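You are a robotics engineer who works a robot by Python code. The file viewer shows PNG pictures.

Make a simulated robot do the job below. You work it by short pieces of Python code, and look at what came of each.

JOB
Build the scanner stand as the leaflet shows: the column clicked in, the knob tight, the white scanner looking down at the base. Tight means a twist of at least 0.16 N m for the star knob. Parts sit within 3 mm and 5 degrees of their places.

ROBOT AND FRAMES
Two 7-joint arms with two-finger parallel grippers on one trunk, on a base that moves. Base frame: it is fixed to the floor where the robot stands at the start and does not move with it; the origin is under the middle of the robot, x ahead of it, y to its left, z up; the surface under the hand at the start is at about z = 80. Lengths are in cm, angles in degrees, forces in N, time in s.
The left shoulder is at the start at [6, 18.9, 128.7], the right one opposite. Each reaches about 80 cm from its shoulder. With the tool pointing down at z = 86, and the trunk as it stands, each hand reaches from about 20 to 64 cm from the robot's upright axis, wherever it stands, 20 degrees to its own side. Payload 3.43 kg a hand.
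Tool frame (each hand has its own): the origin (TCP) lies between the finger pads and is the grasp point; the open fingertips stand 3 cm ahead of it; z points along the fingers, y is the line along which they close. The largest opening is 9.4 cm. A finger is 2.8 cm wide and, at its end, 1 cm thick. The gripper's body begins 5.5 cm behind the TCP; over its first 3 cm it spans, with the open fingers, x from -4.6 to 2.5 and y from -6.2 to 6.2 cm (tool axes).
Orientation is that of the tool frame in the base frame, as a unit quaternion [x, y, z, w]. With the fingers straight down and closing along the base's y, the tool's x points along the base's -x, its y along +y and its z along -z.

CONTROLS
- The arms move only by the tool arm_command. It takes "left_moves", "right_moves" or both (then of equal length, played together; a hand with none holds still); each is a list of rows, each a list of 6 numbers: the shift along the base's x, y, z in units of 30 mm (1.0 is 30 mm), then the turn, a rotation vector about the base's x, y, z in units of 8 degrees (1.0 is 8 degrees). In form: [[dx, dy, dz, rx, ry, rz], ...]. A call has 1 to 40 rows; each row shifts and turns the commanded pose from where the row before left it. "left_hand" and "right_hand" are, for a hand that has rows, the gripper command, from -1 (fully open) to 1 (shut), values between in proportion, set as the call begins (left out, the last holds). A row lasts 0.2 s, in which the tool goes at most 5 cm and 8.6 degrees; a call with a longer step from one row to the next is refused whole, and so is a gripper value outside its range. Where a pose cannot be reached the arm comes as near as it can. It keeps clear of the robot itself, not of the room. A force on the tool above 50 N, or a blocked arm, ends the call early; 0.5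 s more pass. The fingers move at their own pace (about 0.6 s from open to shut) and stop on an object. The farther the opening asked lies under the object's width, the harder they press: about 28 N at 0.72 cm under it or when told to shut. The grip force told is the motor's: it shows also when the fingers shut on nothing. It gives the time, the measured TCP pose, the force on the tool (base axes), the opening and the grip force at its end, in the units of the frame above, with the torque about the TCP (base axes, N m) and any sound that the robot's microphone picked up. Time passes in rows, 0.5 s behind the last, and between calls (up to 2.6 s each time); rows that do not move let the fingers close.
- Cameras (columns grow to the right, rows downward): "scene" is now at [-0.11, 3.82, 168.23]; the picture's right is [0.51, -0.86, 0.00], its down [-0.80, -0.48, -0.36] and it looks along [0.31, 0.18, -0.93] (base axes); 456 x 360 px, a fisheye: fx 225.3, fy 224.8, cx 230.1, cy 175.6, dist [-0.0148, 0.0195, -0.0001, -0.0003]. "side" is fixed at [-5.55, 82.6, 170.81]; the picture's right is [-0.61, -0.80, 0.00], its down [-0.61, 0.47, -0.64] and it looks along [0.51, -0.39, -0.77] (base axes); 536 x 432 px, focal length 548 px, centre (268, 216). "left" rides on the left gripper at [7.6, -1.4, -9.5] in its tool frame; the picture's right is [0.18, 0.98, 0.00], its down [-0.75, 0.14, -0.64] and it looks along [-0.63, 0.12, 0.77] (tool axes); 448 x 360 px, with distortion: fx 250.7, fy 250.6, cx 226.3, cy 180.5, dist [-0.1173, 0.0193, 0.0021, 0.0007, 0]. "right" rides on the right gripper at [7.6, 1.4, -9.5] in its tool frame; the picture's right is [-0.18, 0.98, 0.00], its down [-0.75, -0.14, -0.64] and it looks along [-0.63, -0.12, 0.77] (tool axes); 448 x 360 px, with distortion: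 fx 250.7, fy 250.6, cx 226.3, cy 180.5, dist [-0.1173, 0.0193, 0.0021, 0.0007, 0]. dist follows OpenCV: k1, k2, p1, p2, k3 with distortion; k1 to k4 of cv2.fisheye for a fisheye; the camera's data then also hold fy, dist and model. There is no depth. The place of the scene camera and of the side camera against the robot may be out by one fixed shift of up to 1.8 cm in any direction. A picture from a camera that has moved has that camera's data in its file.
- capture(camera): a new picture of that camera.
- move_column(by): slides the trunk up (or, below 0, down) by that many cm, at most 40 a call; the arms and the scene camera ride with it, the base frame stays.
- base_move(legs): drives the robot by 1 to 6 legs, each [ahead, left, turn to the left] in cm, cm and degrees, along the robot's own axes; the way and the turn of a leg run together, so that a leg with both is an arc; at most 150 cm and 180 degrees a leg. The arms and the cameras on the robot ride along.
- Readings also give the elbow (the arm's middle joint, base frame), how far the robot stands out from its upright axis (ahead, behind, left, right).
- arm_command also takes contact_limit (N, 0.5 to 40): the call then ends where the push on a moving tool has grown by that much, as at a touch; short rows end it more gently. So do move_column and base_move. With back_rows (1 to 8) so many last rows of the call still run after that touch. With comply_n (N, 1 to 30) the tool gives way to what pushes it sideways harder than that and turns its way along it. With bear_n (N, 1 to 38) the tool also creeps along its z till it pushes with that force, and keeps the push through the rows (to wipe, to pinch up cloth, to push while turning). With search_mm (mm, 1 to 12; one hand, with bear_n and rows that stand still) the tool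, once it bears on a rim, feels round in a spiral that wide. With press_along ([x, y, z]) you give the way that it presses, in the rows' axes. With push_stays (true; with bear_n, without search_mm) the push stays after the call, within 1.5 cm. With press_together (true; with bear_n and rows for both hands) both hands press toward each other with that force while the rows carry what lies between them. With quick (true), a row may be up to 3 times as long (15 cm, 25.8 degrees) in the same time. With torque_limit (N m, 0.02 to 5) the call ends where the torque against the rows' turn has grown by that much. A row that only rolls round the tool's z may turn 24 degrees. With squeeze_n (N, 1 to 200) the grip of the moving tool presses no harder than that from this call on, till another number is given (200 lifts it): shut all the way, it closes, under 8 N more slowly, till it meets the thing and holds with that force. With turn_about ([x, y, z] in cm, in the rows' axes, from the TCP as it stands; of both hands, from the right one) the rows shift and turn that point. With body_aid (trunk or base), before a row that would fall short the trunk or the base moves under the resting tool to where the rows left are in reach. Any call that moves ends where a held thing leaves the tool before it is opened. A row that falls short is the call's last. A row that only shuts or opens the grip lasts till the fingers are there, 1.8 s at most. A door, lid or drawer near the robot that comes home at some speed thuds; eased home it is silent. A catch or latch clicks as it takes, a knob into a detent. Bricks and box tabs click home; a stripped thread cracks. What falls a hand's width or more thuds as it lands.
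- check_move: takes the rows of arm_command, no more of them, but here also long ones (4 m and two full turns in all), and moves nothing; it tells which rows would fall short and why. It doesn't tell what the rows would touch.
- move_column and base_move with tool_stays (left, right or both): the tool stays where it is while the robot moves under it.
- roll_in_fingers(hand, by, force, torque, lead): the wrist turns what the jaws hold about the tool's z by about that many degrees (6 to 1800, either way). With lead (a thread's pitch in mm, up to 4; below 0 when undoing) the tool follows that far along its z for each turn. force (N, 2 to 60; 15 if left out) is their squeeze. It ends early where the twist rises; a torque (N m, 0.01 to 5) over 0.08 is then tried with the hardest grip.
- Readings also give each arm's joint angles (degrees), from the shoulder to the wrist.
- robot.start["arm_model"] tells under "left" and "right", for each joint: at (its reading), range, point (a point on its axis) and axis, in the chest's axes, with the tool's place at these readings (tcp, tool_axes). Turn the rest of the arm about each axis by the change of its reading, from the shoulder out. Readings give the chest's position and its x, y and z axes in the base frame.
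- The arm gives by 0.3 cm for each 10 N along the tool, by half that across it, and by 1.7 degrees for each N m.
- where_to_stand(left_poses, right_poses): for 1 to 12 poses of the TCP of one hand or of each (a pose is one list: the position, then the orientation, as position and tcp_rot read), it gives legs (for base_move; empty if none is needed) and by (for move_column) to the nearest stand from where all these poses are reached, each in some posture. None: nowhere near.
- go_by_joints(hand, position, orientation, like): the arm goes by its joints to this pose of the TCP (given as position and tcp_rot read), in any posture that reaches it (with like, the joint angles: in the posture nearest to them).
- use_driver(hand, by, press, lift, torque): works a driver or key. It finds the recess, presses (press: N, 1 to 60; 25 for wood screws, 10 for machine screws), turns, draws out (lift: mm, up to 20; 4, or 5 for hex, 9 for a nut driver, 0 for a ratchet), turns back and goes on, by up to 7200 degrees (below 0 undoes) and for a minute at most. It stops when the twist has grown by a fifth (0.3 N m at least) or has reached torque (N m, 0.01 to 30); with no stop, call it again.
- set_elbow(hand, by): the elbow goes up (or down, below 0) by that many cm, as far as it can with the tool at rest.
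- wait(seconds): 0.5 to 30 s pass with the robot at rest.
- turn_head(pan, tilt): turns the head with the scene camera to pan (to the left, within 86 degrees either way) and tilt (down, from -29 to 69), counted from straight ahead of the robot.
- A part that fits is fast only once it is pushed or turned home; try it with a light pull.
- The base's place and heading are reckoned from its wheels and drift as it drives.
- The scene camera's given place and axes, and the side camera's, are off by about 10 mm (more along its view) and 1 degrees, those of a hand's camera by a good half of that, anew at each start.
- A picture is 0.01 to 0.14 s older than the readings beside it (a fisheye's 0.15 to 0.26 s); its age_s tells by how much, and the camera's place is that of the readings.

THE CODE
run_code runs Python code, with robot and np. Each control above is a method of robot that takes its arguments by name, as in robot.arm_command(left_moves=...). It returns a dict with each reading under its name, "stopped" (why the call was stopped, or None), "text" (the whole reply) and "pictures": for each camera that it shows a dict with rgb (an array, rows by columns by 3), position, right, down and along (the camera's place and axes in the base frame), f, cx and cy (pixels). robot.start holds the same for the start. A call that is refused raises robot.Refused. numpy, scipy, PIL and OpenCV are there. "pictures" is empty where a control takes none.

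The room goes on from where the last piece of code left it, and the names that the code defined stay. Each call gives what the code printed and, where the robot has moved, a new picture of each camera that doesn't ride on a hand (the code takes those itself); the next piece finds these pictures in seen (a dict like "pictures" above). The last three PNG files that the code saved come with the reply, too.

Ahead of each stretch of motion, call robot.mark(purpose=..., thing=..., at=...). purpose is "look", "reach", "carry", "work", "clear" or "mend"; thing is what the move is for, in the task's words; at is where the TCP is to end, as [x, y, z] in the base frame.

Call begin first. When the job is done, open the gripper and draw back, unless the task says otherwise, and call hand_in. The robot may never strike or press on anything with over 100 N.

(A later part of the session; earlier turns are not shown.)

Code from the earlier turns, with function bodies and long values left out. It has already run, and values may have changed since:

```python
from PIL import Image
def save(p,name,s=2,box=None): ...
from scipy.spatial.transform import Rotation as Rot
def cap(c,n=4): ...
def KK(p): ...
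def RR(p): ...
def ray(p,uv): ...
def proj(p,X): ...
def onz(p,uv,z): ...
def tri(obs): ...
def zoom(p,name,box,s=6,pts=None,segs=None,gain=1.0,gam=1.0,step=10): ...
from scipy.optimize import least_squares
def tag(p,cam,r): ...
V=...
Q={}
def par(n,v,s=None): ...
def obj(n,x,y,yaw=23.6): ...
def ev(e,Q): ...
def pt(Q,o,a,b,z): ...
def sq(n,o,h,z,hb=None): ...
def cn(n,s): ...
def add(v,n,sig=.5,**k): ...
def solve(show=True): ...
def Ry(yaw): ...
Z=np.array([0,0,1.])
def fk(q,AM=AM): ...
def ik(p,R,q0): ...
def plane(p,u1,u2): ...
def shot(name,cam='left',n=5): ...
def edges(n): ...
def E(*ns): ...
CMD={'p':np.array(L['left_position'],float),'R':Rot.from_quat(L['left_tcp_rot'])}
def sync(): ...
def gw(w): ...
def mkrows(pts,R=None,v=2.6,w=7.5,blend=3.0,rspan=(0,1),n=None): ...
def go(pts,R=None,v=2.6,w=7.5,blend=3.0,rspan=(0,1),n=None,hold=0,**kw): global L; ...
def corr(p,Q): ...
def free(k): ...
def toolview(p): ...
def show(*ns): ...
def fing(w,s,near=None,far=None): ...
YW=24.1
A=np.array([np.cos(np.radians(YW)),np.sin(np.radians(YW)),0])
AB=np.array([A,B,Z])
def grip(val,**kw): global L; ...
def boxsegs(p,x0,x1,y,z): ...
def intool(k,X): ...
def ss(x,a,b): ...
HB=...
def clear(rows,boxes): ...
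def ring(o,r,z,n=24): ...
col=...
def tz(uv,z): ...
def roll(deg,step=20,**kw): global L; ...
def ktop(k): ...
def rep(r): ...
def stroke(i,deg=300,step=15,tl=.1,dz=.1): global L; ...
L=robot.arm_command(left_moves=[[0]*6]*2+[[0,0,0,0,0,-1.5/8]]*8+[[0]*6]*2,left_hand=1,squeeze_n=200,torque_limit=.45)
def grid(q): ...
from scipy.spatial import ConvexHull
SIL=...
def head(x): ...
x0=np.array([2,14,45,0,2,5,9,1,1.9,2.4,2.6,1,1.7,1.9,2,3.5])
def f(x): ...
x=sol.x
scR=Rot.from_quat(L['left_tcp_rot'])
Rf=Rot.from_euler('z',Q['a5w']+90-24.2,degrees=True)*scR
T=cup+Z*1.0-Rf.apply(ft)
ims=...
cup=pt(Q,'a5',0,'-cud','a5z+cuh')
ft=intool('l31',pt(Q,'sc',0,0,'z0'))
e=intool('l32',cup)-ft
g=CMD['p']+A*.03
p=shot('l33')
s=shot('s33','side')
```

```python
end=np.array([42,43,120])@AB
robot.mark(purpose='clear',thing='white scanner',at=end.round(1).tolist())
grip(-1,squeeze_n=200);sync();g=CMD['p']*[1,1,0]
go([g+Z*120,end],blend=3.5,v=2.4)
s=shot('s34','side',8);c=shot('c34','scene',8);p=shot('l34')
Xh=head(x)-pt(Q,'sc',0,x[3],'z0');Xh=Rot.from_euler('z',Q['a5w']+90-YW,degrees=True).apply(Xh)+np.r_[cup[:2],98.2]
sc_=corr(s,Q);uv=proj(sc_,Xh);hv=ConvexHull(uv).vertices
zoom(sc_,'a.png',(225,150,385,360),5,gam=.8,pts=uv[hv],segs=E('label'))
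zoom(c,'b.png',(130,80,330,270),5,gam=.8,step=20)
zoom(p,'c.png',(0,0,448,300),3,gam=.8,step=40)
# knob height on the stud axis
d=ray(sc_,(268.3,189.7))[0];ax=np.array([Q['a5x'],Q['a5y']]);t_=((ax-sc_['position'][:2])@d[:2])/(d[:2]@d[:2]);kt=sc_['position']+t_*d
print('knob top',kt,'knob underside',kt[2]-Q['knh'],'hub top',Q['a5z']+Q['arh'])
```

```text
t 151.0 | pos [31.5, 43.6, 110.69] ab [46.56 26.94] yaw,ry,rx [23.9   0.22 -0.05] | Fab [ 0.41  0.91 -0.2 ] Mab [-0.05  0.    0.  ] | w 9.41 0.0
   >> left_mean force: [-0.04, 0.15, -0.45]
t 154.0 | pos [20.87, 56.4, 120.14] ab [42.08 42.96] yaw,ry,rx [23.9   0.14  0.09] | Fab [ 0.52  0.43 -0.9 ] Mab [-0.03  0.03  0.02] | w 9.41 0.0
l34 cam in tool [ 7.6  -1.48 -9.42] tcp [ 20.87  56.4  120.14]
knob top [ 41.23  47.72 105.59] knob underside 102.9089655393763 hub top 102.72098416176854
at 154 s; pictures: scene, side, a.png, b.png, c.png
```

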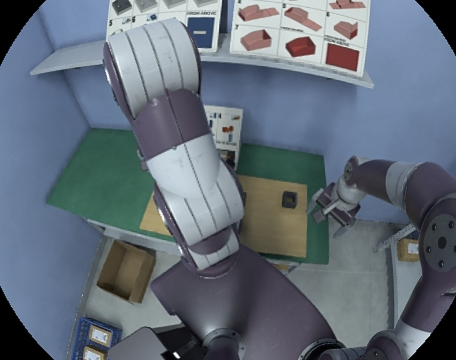

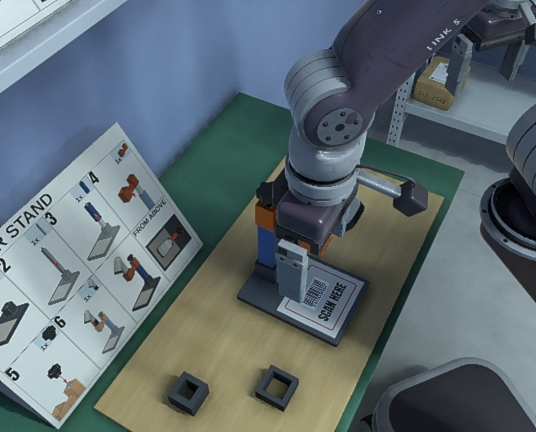

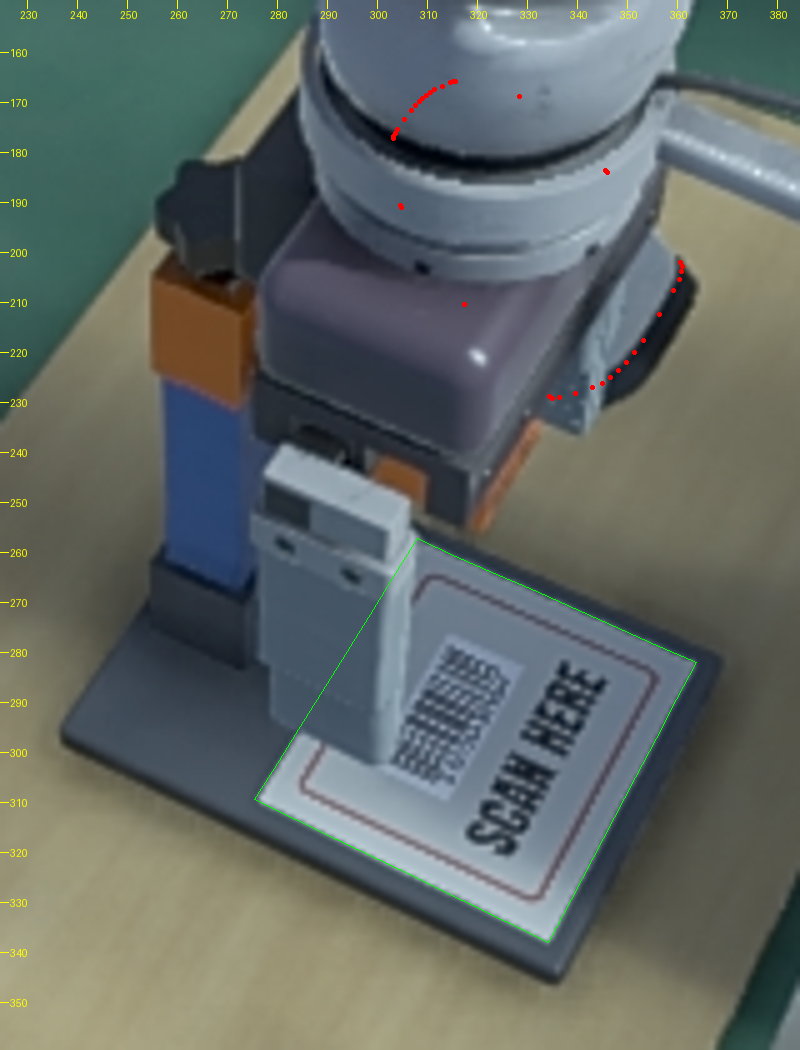

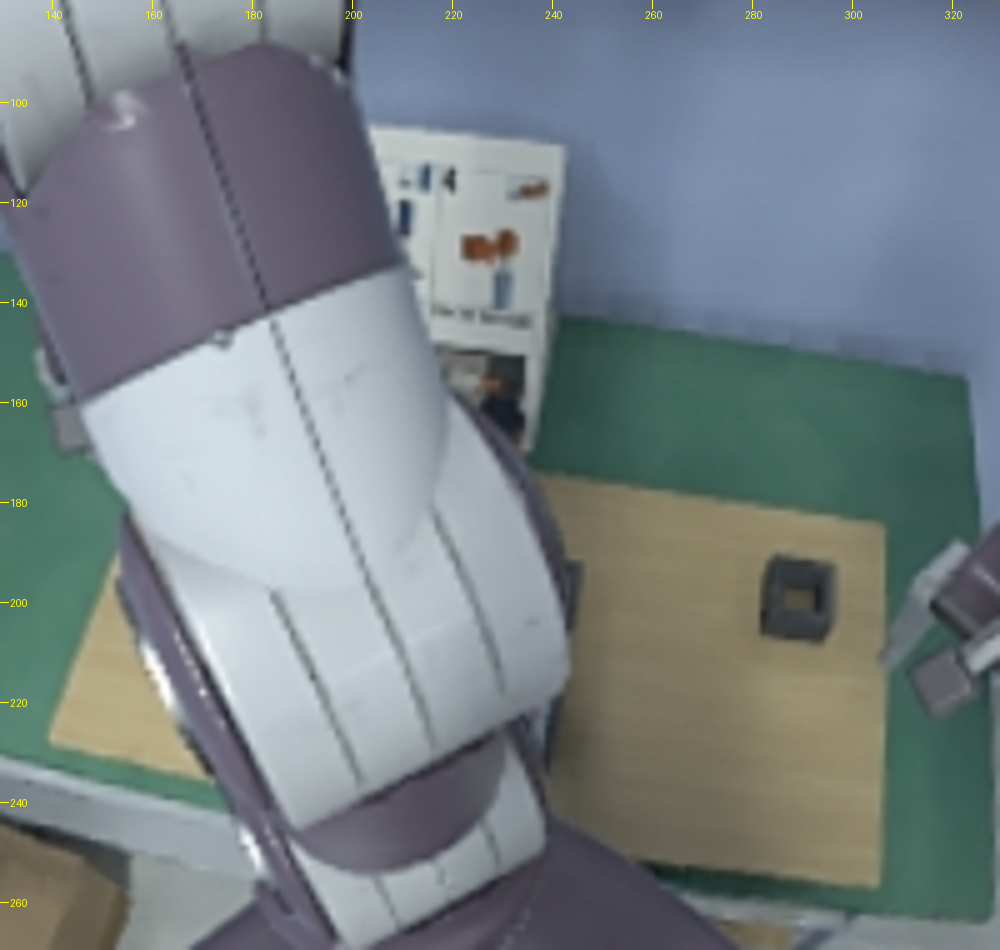

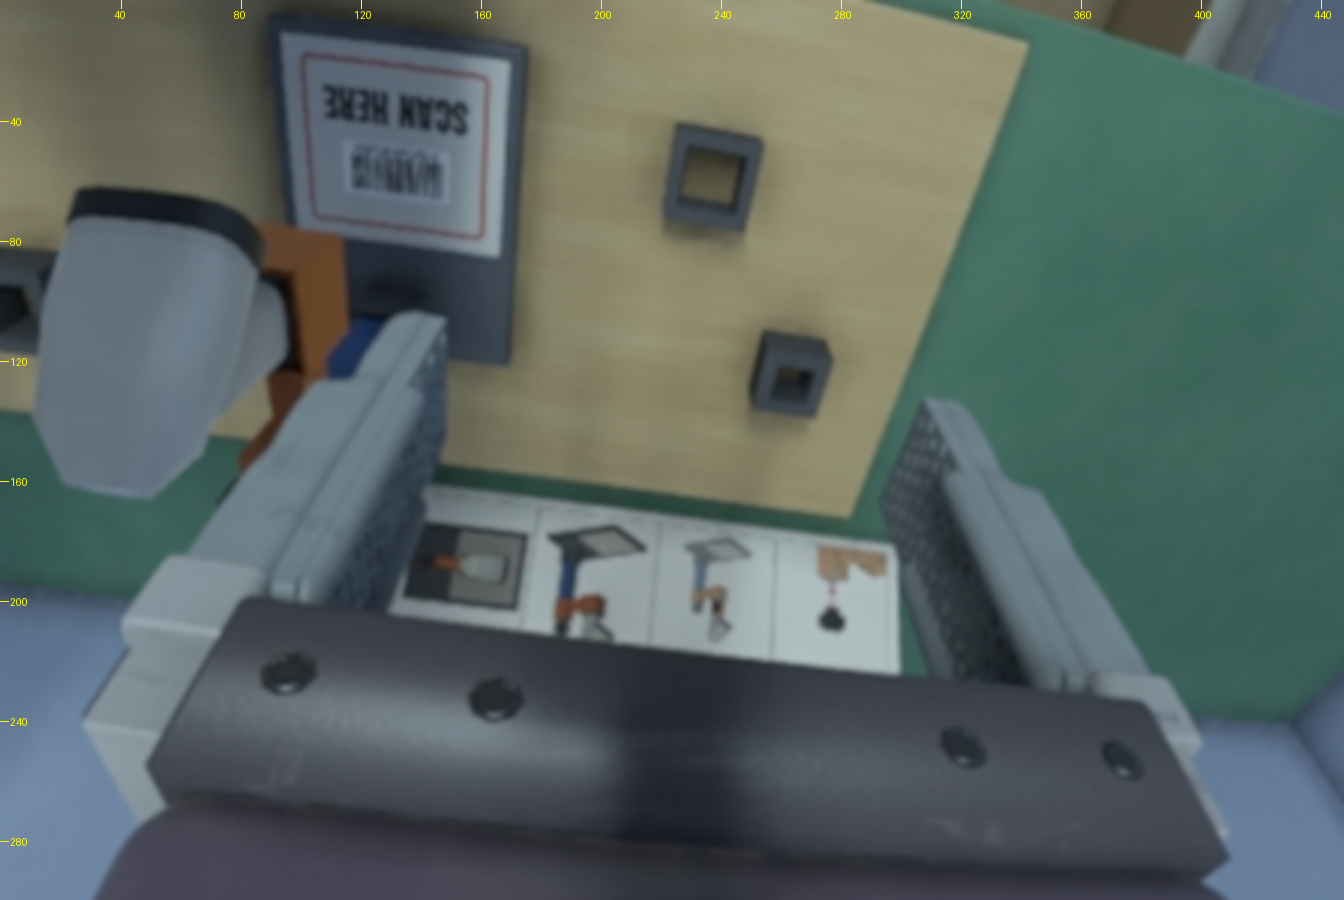

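```python
q=corr(V['l34'],Q);uv=proj(q,Xh);hv=ConvexHull(uv).vertices
zoom(q,'a.png',(0,50,140,180),8,gam=.7,pts=uv[hv],segs=E('cupT5','cupB5','label'))
V['r34']=tag(cap('right',6),'right',L);q=corr(V['r34'],Q);uv=proj(q,Xh);print(uv.mean(0))
ims=[np.array(zoom(V[k],None,(315,180,375,260),10,gam=.7)) for k in ['s33','s34']];Image.fromarray(np.hstack(ims)).save('b.png')
zoom(V['l34'],'c.png',(60,60,130,140),12,gam=.45)
```

```text
[ 6036.16 -2885.74]
at 154 s; pictures: a.png, b.png, c.png
```

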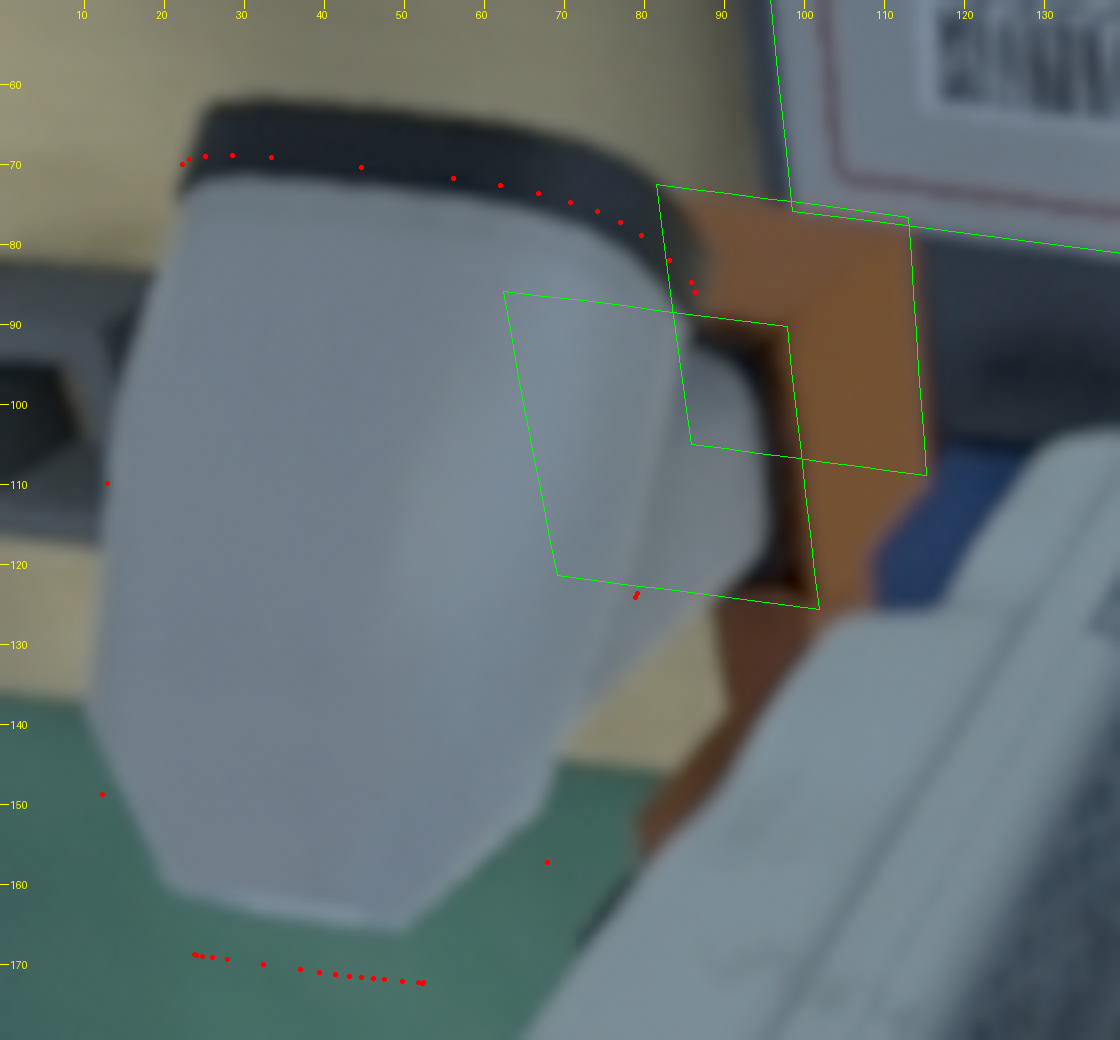

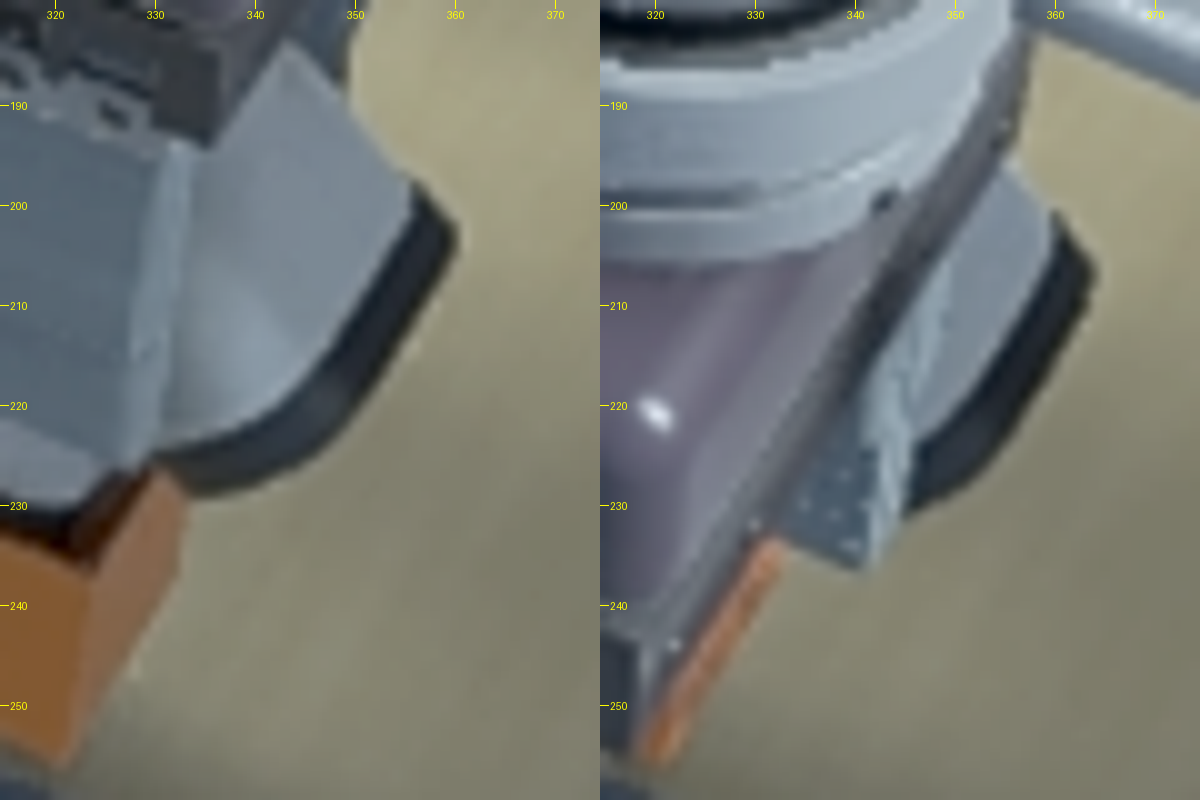

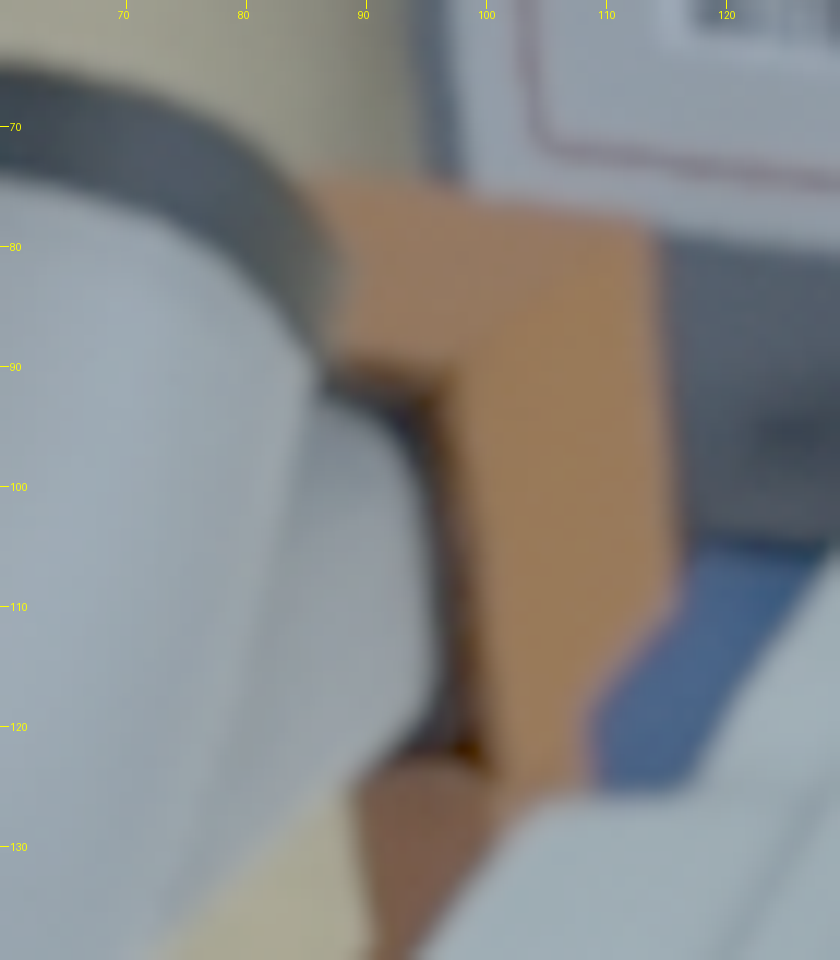

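```python
free('l34');add('l34','label',pm=(98.7,75.7),mm=(92.3,9.7),mp=(170,19.3),pp=(165.7,85.3));add('l34','shB',.8,mm=(225,40));add('l34','board',.8,mp=(342.5,13.7),pp=(282.7,172));add('l34','cupB5',mm=(113.8,78))
solve(False);cup=pt(Q,'a5',0,'-cud','a5z+cuh');print(AB@cup)
SIL['l31']=[(186.5,77),(192,73.5),(265,82.5),(278,86.5),(287,93),(286,110)]
SIL['l30']=[(186.5,77),(183,100),(179,140),(178,180),(178,205),(287,93),(285.5,112),(278.5,160),(270,192),(263,216)]
NOW={'l34':[(25.5,62.5),(32,61.3),(50,63),(70,66.7),(80,71),(86,77),(88.7,82),(67,151),(58,159),(50,166),(35,164.3),(21,161),(15,149),(10,137.5),(13,107),(17,90),(21.5,74)],
's34':[(356,196),(360.5,200.7),(364,206),(363,210),(358,218.5),(353,226),(347,230.3)]}
HELD={'s33':[(344,184),(350,191),(356,197.3),(360.2,202.3),(359,206.5),(353,216),(348,223),(341,227.7),(334,229.2)]}
CV={k:corr(V[k],Q) for k in list(SIL)+list(NOW)+list(HELD)};o0=pt(Q,'sc',0,0,'z0');o1=np.r_[cup[:2],98.2]
def placed(x,y): return Rot.from_rotvec(np.radians(y[3:6])@AB).apply(head(x)-o0)+o1+y[:3]@AB
def sil(X,D):
    r=[]
    for k in D:
        H_=ConvexHull(proj(CV[k],X)).equations;r+=list((np.array(D[k])@H_[:,:2].T+H_[:,2]).max(1)*(1.5 if k[0]=='s' else 1))
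    return r
def f2(v):
    x,y,h=v[:16],v[16:22],v[22:]
    return np.r_[sil(head(x),SIL),sil(placed(x,y),NOW),sil(placed(x,h),HELD),(x-x0)*[.3,.3,.05,1,1,1,1,1,1,1,1,1,1,1,1,1],y[:2]/.2,(y[2]-1.7*abs(np.radians(y[4])))/.08,y[3]/.5,h[:3]/.08,(h[3:]-[0,-.2,-.45])/.2]
so2=least_squares(f2,np.r_[x,0,0,.1,0,-3,0,np.zeros(6)],loss='soft_l1');sd=np.sqrt(np.diag(np.linalg.inv(so2.jac.T@so2.jac)))
print(so2.cost,so2.x[:16]);print('now',so2.x[16:22],sd[16:22]);print('held',so2.x[22:])
# foot edges while held, cup inner size
s=corr(V['s32'],Q);bb=(AB@cup)[1]+1.55
for uv in[(301.5,219.5),(322,228.3),(303,199.5),(324,208.7)]:
    d=AB@ray(s,uv)[0];p0=AB@s['position'];print(p0+d*(bb-p0[1])/d[1]-AB@cup)
t=corr(V['t'],Q);print('cup inner in tool',tz([(192,118.5),(273.5,132),(255,186.5),(186,177.5)],1.0)[:,:2])
zoom(V['l18'],'a.png',(175,75,290,200),8,gam=.6)
zoom(V['s32'],'b.png',(292,190,342,245),18,gam=.5)
```

```text
[ 48.63  26.8  102.76]
12.59760710304953 [ 1.72 14.88 41.62  0.12  1.7   4.86  8.75  1.16  2.19  2.64  2.8   0.9   1.87  2.1   1.87  3.28]
now [ 0.05 -0.    0.12  0.01 -4.35 -0.79] [0.18 0.12 0.08 0.44 0.91 1.29]
held [ 0.03 -0.01  0.01  0.01 -0.15 -0.44]
[1.75 1.55 1.18]
[-1.75  1.55  1.14]
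[1.71 1.55 5.87]
[-1.72  1.55  5.73]
cup inner in tool [[ 2.03 -2.1 ]
 [ 2.02  2.06]
 [-1.76  2.07]
 [-1.79 -2.08]]
at 154 s; pictures: a.png, b.png
```

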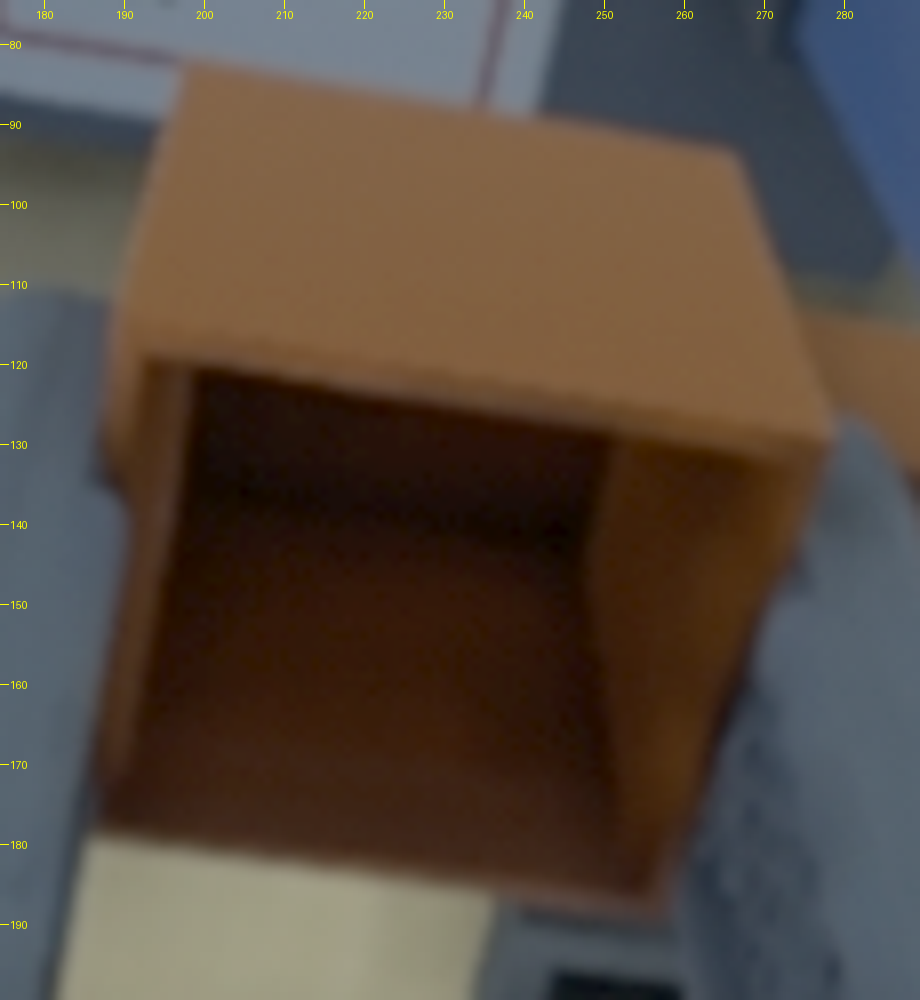

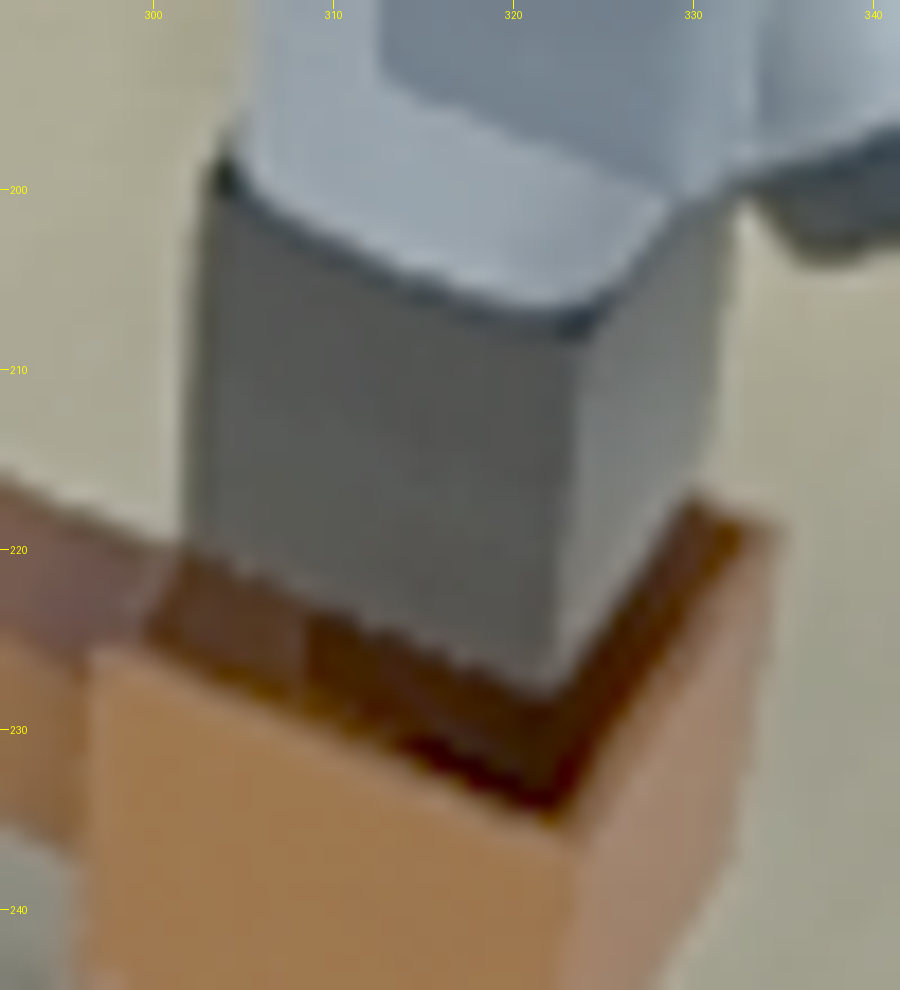

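```python
xh=so2.x[:16];ynow=so2.x[16:22]
for nm,y in(('now',ynow),('upright',so2.x[22:])):
    X=placed(xh,y)@AB.T;print(nm,X[X[:,0].argmin()],X[:,2].max())
col=np.vstack([col,placed(xh,ynow)]);HB2=dict(HB);HB2.pop('knob');HB2['fing']=(-1.4,1.4,1.4,-5.5,3)
sync();way=[np.array([39.0,33,111.5])@AB,np.array([39.0,27.3,110.3])@AB,np.array([39.9,26.85,110.3])@AB];kw=dict(v=2.0,w=8.3,blend=[3,.6],rspan=(0,.97))
rows,_=mkrows(way,Ry(YW+90),**kw);clear(rows,HB2)
robot.mark(purpose='mend',thing='white scanner',at=(np.array([41.6,26.85,110.3])@AB).round(1).tolist())
r=go(way,Ry(YW+90),left_hand=1,**kw)
if r:
    p=shot('l35');s=shot('s35','side',8)
    q=corr(s,Q);uv=proj(q,placed(xh,ynow));zoom(q,'a.png',(280,150,385,265),9,gam=.7,pts=uv[ConvexHull(uv).vertices])
    zoom(p,'b.png',(0,40,300,240),4,gam=.7,step=20)
```

```text
now [ 41.83  27.   108.29] 113.90840175467264
upright [ 42.57  26.95 108.66] 113.76587695358245
fing [13.3 12.1 10.7  9.3  7.9  6.3  4.8  3.5  2.5  1.8  1.5  1.2  0.5]
body [15.4 14.2 12.9 11.5 10.1  8.7  7.5  6.3  5.4  4.7  4.2  3.8  3.3]
rear [17.5 16.5 15.1 13.7 12.4 11.1  9.9  8.8  7.8  7.   6.4  6.   5.7]
wrist [20.4 19.3 18.  16.6 15.2 13.8 12.5 11.4 10.4  9.7  9.2  8.8  8.6]
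cam [18.8 17.4 15.8 14.2 12.6 11.2  9.9  8.8  7.8  7.1  6.6  6.1  5.8]
t 157.0 | pos [25.48, 40.83, 110.21] ab [39.93 26.87] yaw,ry,rx [113.83   0.23   0.28] | Fab [-0.93 -0.13  0.  ] Mab [-0.03 -0.02  0.  ] | w 0.0 20.8
l35 cam in tool [ 7.54 -1.45 -9.44] tcp [ 25.48  40.83 110.21]
at 157 s; pictures: scene, side, a.png, b.png
```

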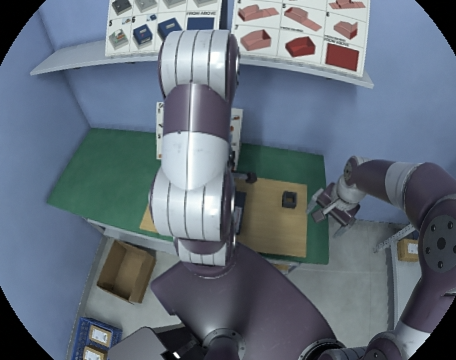

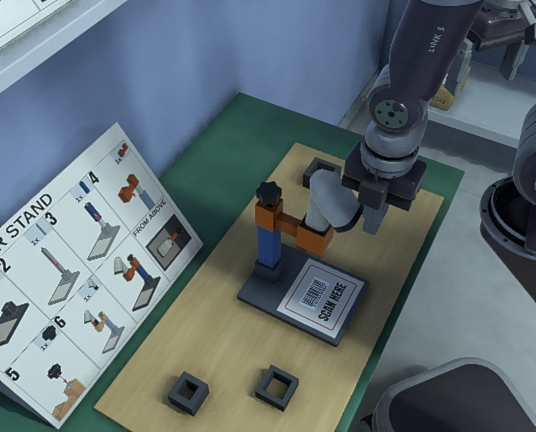

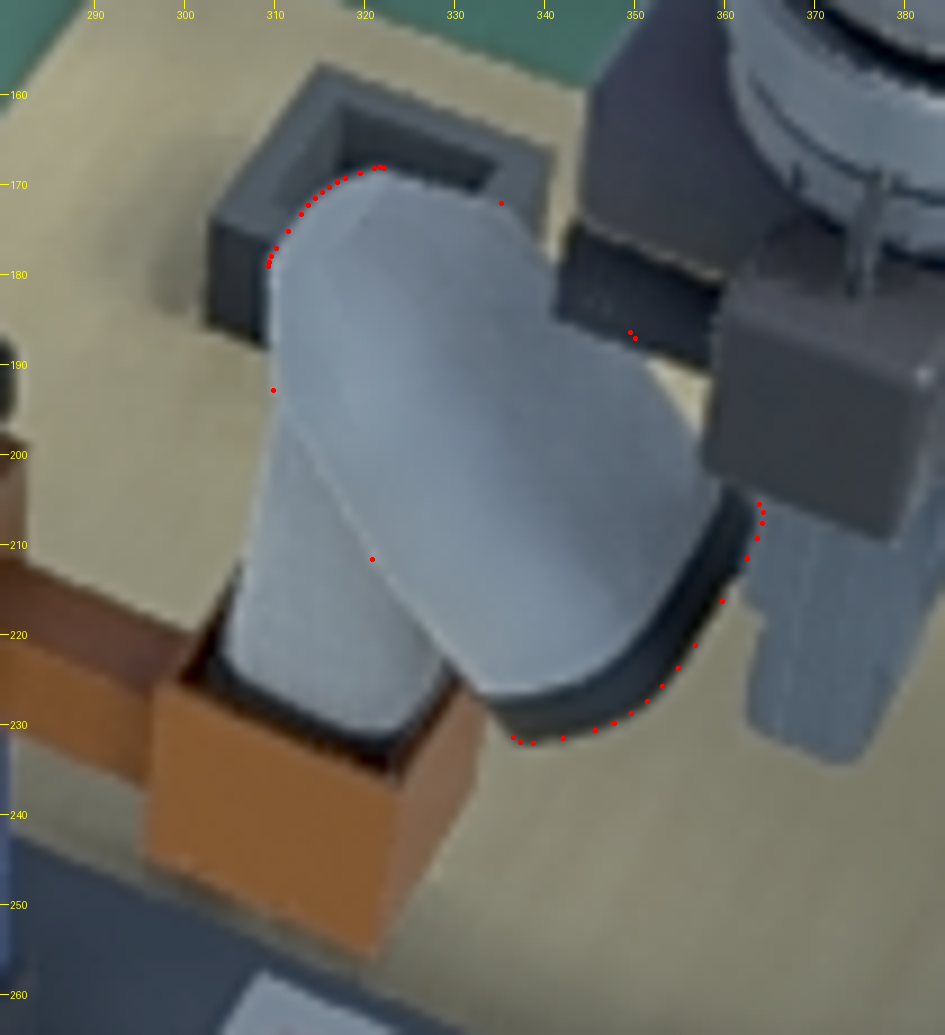

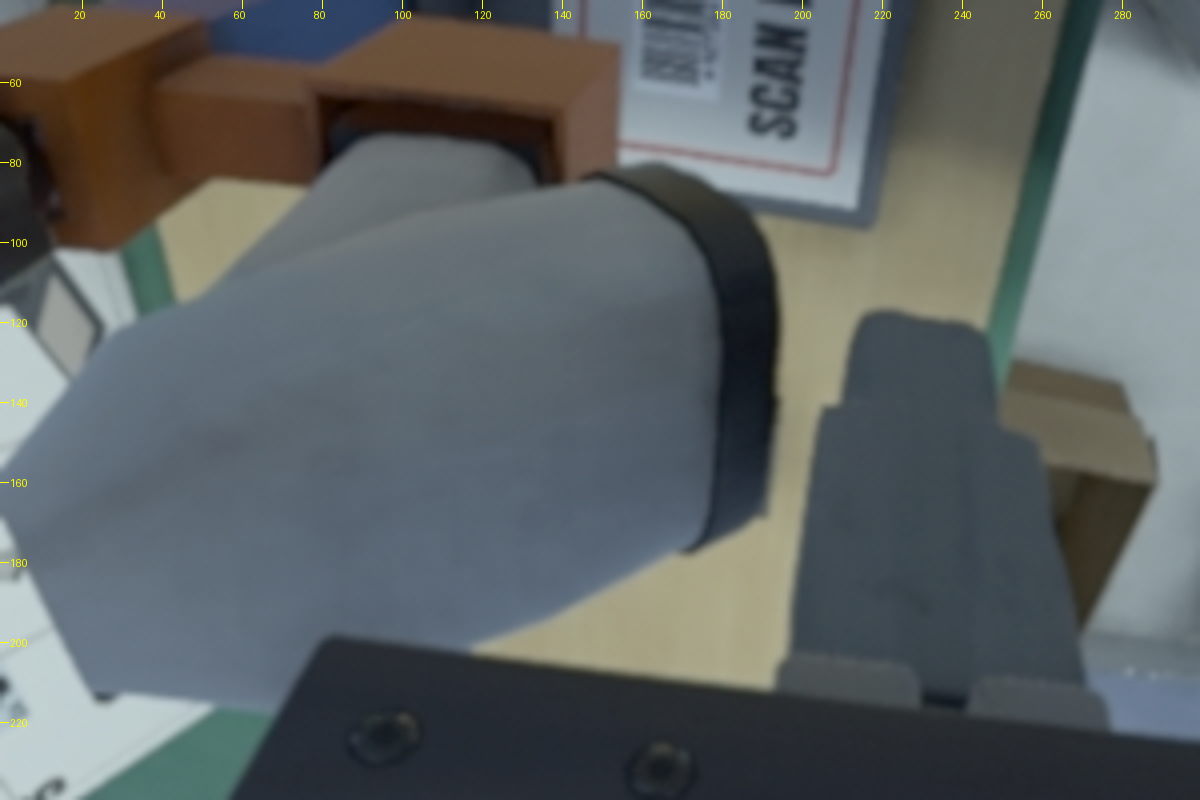

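```python
t=corr(V['t'],Q);print(tz([(193.5,140),(192.5,155)],1.9));d=ray(t,(210.5,130))[0];print(t['position']+d*(1.35-t['position'][0])/d[0])
sync();go(CMD['p']+A*1.6,v=.1,contact_limit=3)
p=shot('l36');s=shot('s36','side',8)
q=corr(s,Q);uv=proj(q,placed(xh,so2.x[22:]));zoom(q,'a.png',(280,150,385,265),9,gam=.7,pts=uv[ConvexHull(uv).vertices])
zoom(p,'b.png',(0,40,300,240),4,gam=.7,step=20)
```

```text
[[ 0.26 -1.93  1.9 ]
 [-0.77 -1.88  1.9 ]]
[ 1.35 -1.1   1.36]
t 161.0 | pos [26.89, 41.35, 110.13] ab [41.43 26.77] yaw,ry,rx [113.67   0.29   0.19] | Fab [ 0.02 -0.45 -0.2 ] Mab [0.01 0.01 0.02] | w 0.0 20.9
l36 cam in tool [ 7.68 -1.49 -9.47] tcp [ 26.89  41.35 110.13]
at 161 s; pictures: scene, side, a.png, b.png
```

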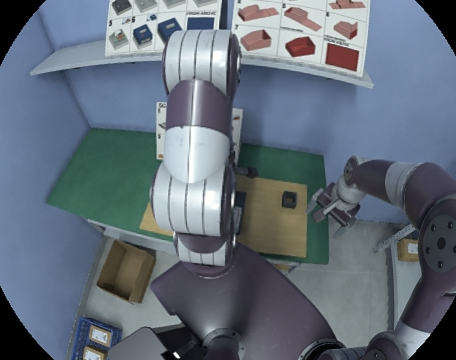

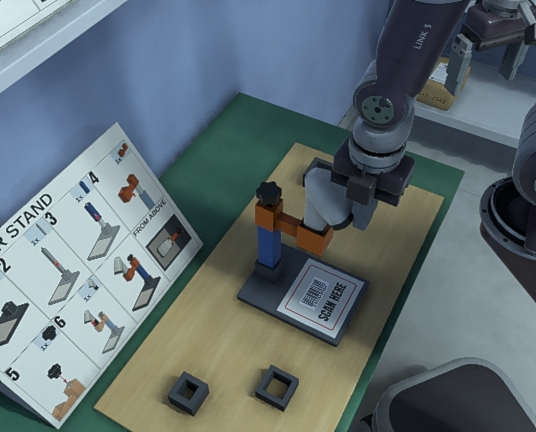

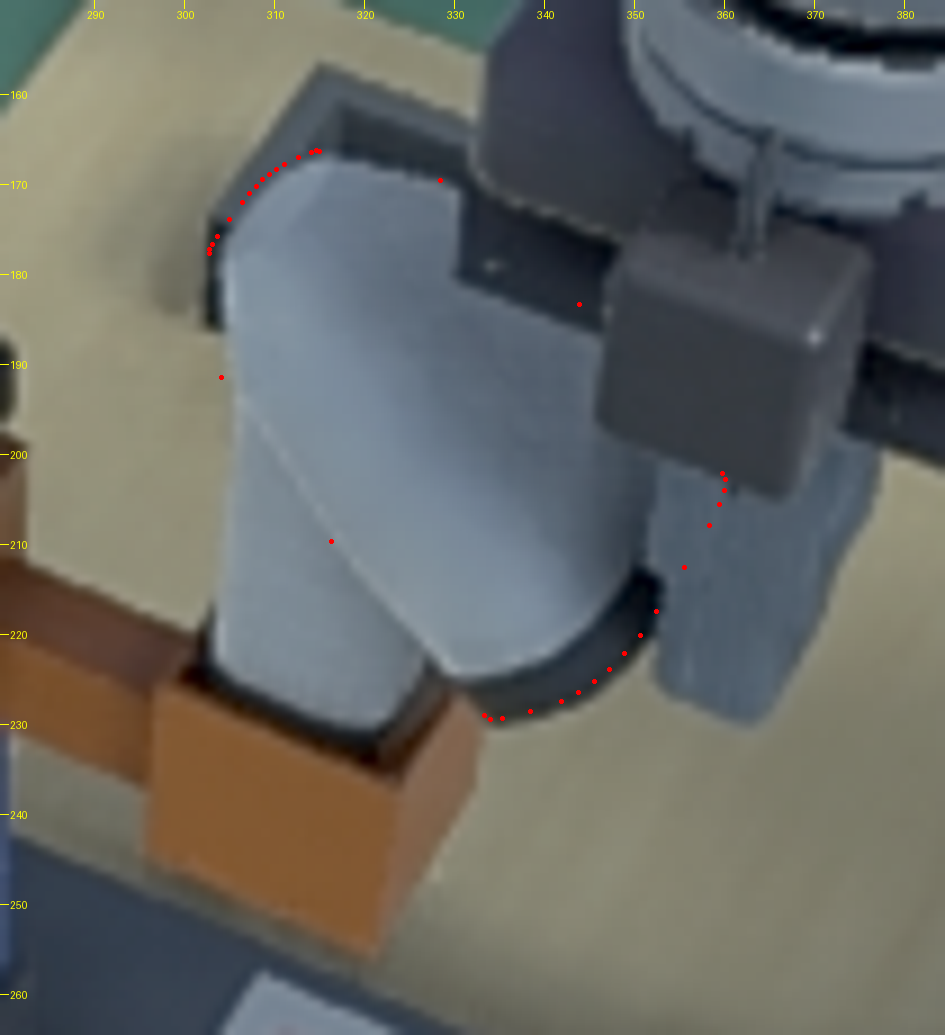

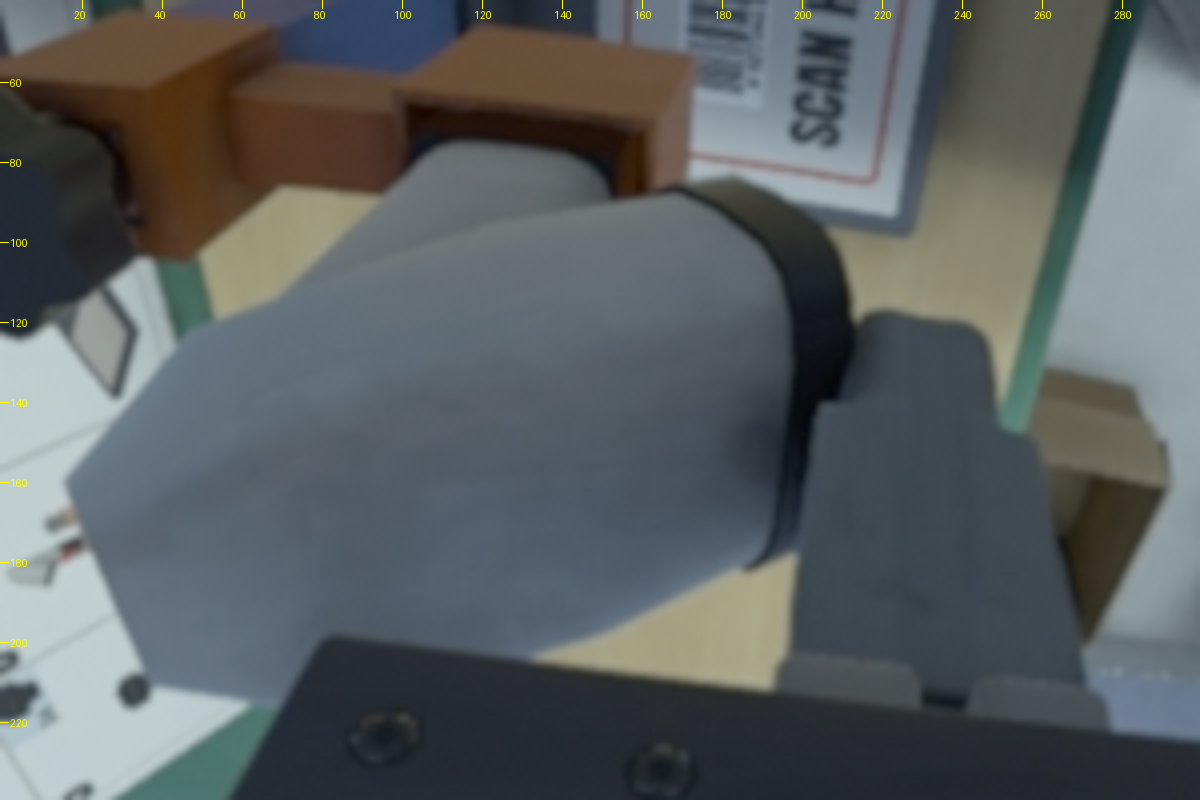

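```python
free('l35');free('l36')
add('l35','cupB5',pp=(98,43.3),pm=(154.3,50.3));add('l35','cupT5',.8,pp=(75.5,60.5),pm=(141.5,67));add('l35','label',mp=(213.7,92.3))
add('l36','cupB5',pp=(116.5,45.5),pm=(173,53.7));add('l36','cupT5',.8,pp=(97,62),pm=(163,70));add('l36','label',mp=(223.7,94))
solve(False);cup=pt(Q,'a5',0,'-cud','a5z+cuh');o1=np.r_[cup[:2],98.2];o0=pt(Q,'sc',0,0,'z0');print(AB@cup)
NOW['s35']=[(309.4,179),(312,174),(317,170),(322,168.5),(329,170.3),(335,172.2),(340,179),(352,190),(357.5,197.5),(358,218.5),(353,226),(346,230.7),(338,232),(333,228)]
NOW['l35']=[(0,157),(15,139),(30,121.7),(45,116),(70,103.5),(100,93),(125,87),(147,83.5),(163,80.3),(178,87),(189,98),(194,120),(193.3,145),(191,168),(172,178),(140,193),(120,200),(22.5,212),(10,186)]
UP={'s36':[(304.3,178),(307,173),(311,169.3),(316.5,166.7),(323,168),(329.5,170),(352,219.5),(347,225),(340,228.7),(334,230)],
'l36':[(15.7,160),(32,139.5),(47.5,121.7),(65,115.5),(90,104.5),(120,95),(145,90),(165,86.3),(182,83.7),(197,91),(208,102),(212.3,120),(190,182),(155,196),(135,203),(37,210.5),(26,184)]}
CV={k:corr(V[k],Q) for k in list(SIL)+list(NOW)+list(HELD)+list(UP)}
def pri(y): return np.r_[y[:2]/.3,(y[2]-1.7*abs(np.radians(y[4])))/.08,y[3]/.5]
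def f3(v):
    x,y,h,u=v[:16],v[16:22],v[22:28],v[28:]
    return np.r_[sil(head(x),SIL),sil(placed(x,y),NOW),sil(placed(x,h),HELD),sil(placed(x,u),UP),(x-x0)*[.3,.3,.05,1,1,1,1,1,1,1,1,1,1,1,1,1],pri(y),pri(u),h[:3]/.08,(h[3:]-[0,-.2,-.45])/.2]
so3=least_squares(f3,np.r_[so2.x,0,0,0,0,-.6,0],loss='soft_l1');sd=np.sqrt(np.diag(np.linalg.inv(so3.jac.T@so3.jac)))
print(so3.cost,so3.x[:16]);print('leaning',so3.x[16:22],sd[16:22]);print('held',so3.x[22:28]);print('pushed',so3.x[28:],sd[28:])
ims=[np.array(zoom(V['l35'],None,(65,35,165,100),8,gam=.5)),np.array(zoom(V['l36'],None,(85,37,185,102),8,gam=.5))];Image.fromarray(np.hstack(ims)).save('a.png')
ims=[np.array(zoom(V[k],None,(290,205,345,262),9,gam=.6)) for k in ['s33','s35','s36']];Image.fromarray(np.hstack(ims)).save('b.png')
```

```text
[ 48.64  26.75 102.68]
27.050211962644934 [ 1.68 14.85 42.38  0.1   1.66  4.84  8.68  1.15  2.19  2.69  2.81  1.01  1.81  2.01  1.99  3.32]
leaning [ 0.18  0.01  0.06 -0.02 -5.05  0.61] [0.18 0.11 0.07 0.44 0.9  0.76]
held [ 0.02  0.    0.   -0.01 -0.17 -0.45]
pushed [ 0.11 -0.08 -0.06  0.04 -1.5  -0.  ] [0.2  0.11 0.07 0.46 1.   0.92]
at 161 s; pictures: a.png, b.png
```

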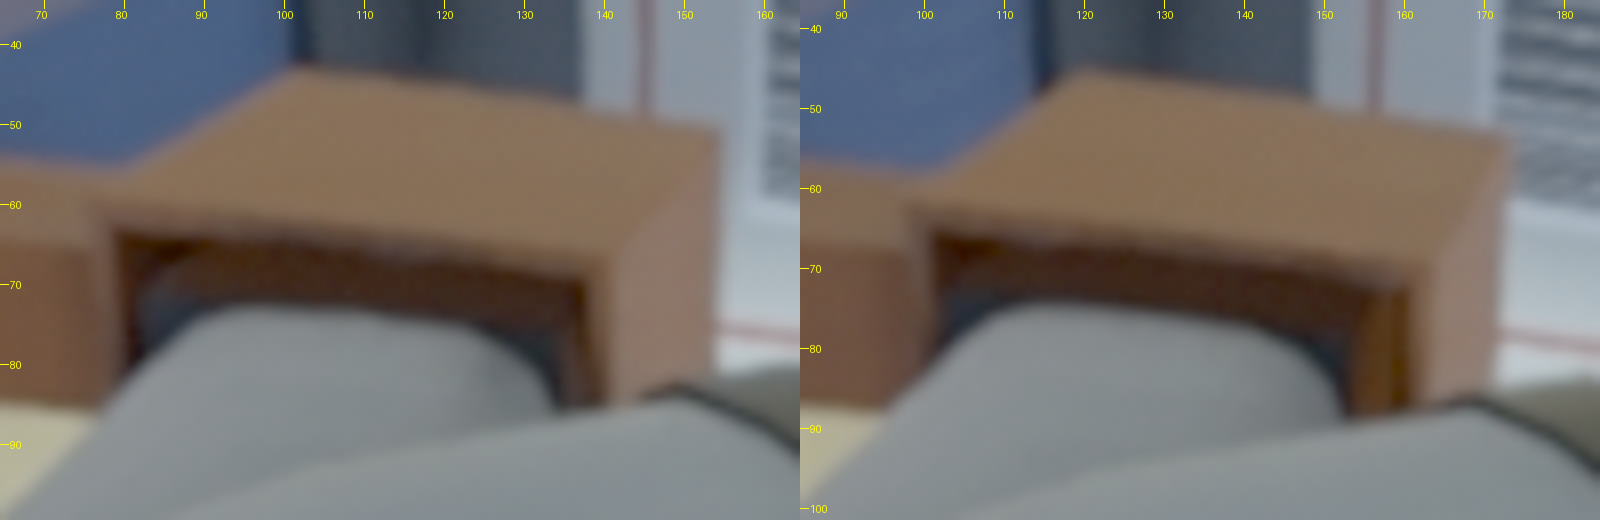

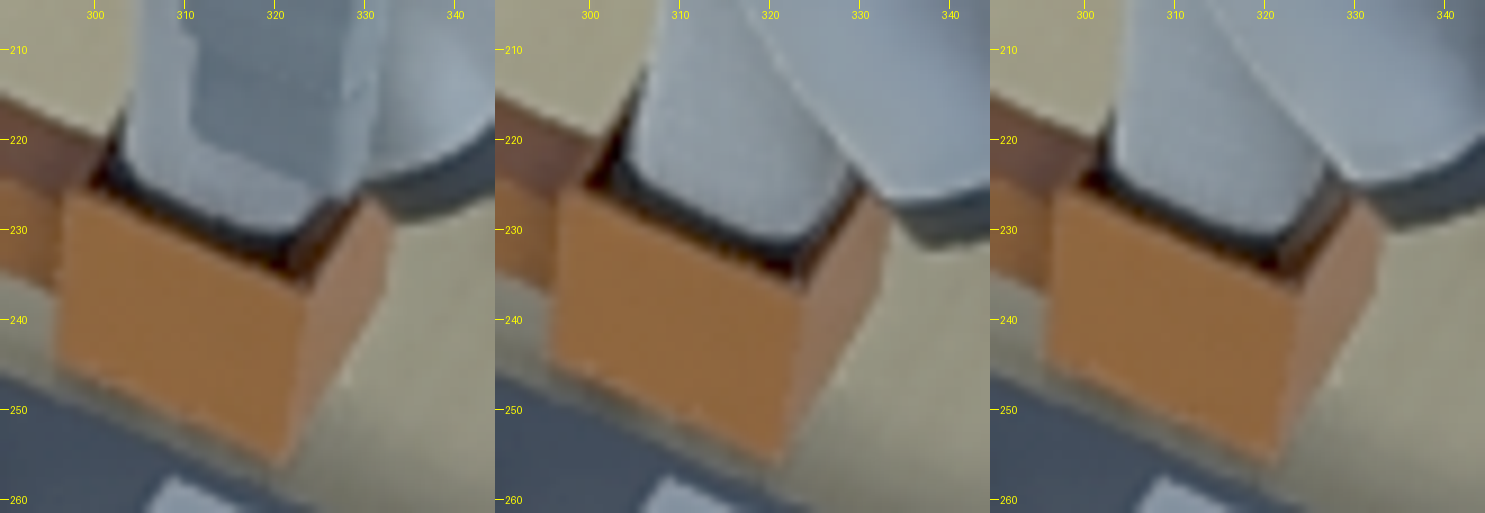

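```python
go(CMD['p']+A*.7,v=.08,contact_limit=2.5)
p=shot('l37');s=shot('s37','side',8)
q=corr(s,Q);uv=proj(q,placed(so3.x[:16],so3.x[22:28]));zoom(q,'a.png',(280,150,385,265),9,gam=.7,pts=uv[ConvexHull(uv).vertices])
zoom(p,'b.png',(0,40,300,240),4,gam=.7,step=20)
```

```text
t 162.7 | pos [26.91, 41.49, 110.23] ab [41.51 26.89] yaw,ry,rx [113.67   0.29   0.19] | Fab [-1.5   0.56 -0.2 ] Mab [-0.03  0.01  0.01] | w 0.0 21.0
   >> stopped in row 6 (left hand): the force on the tool changed by as much as was asked; the commanded pose now lies on the row's line, as far along as the tool got
l37 cam in tool [ 7.72 -1.52 -9.43] tcp [ 26.91  41.49 110.23]
at 163 s; pictures: scene, side, a.png, b.png
```

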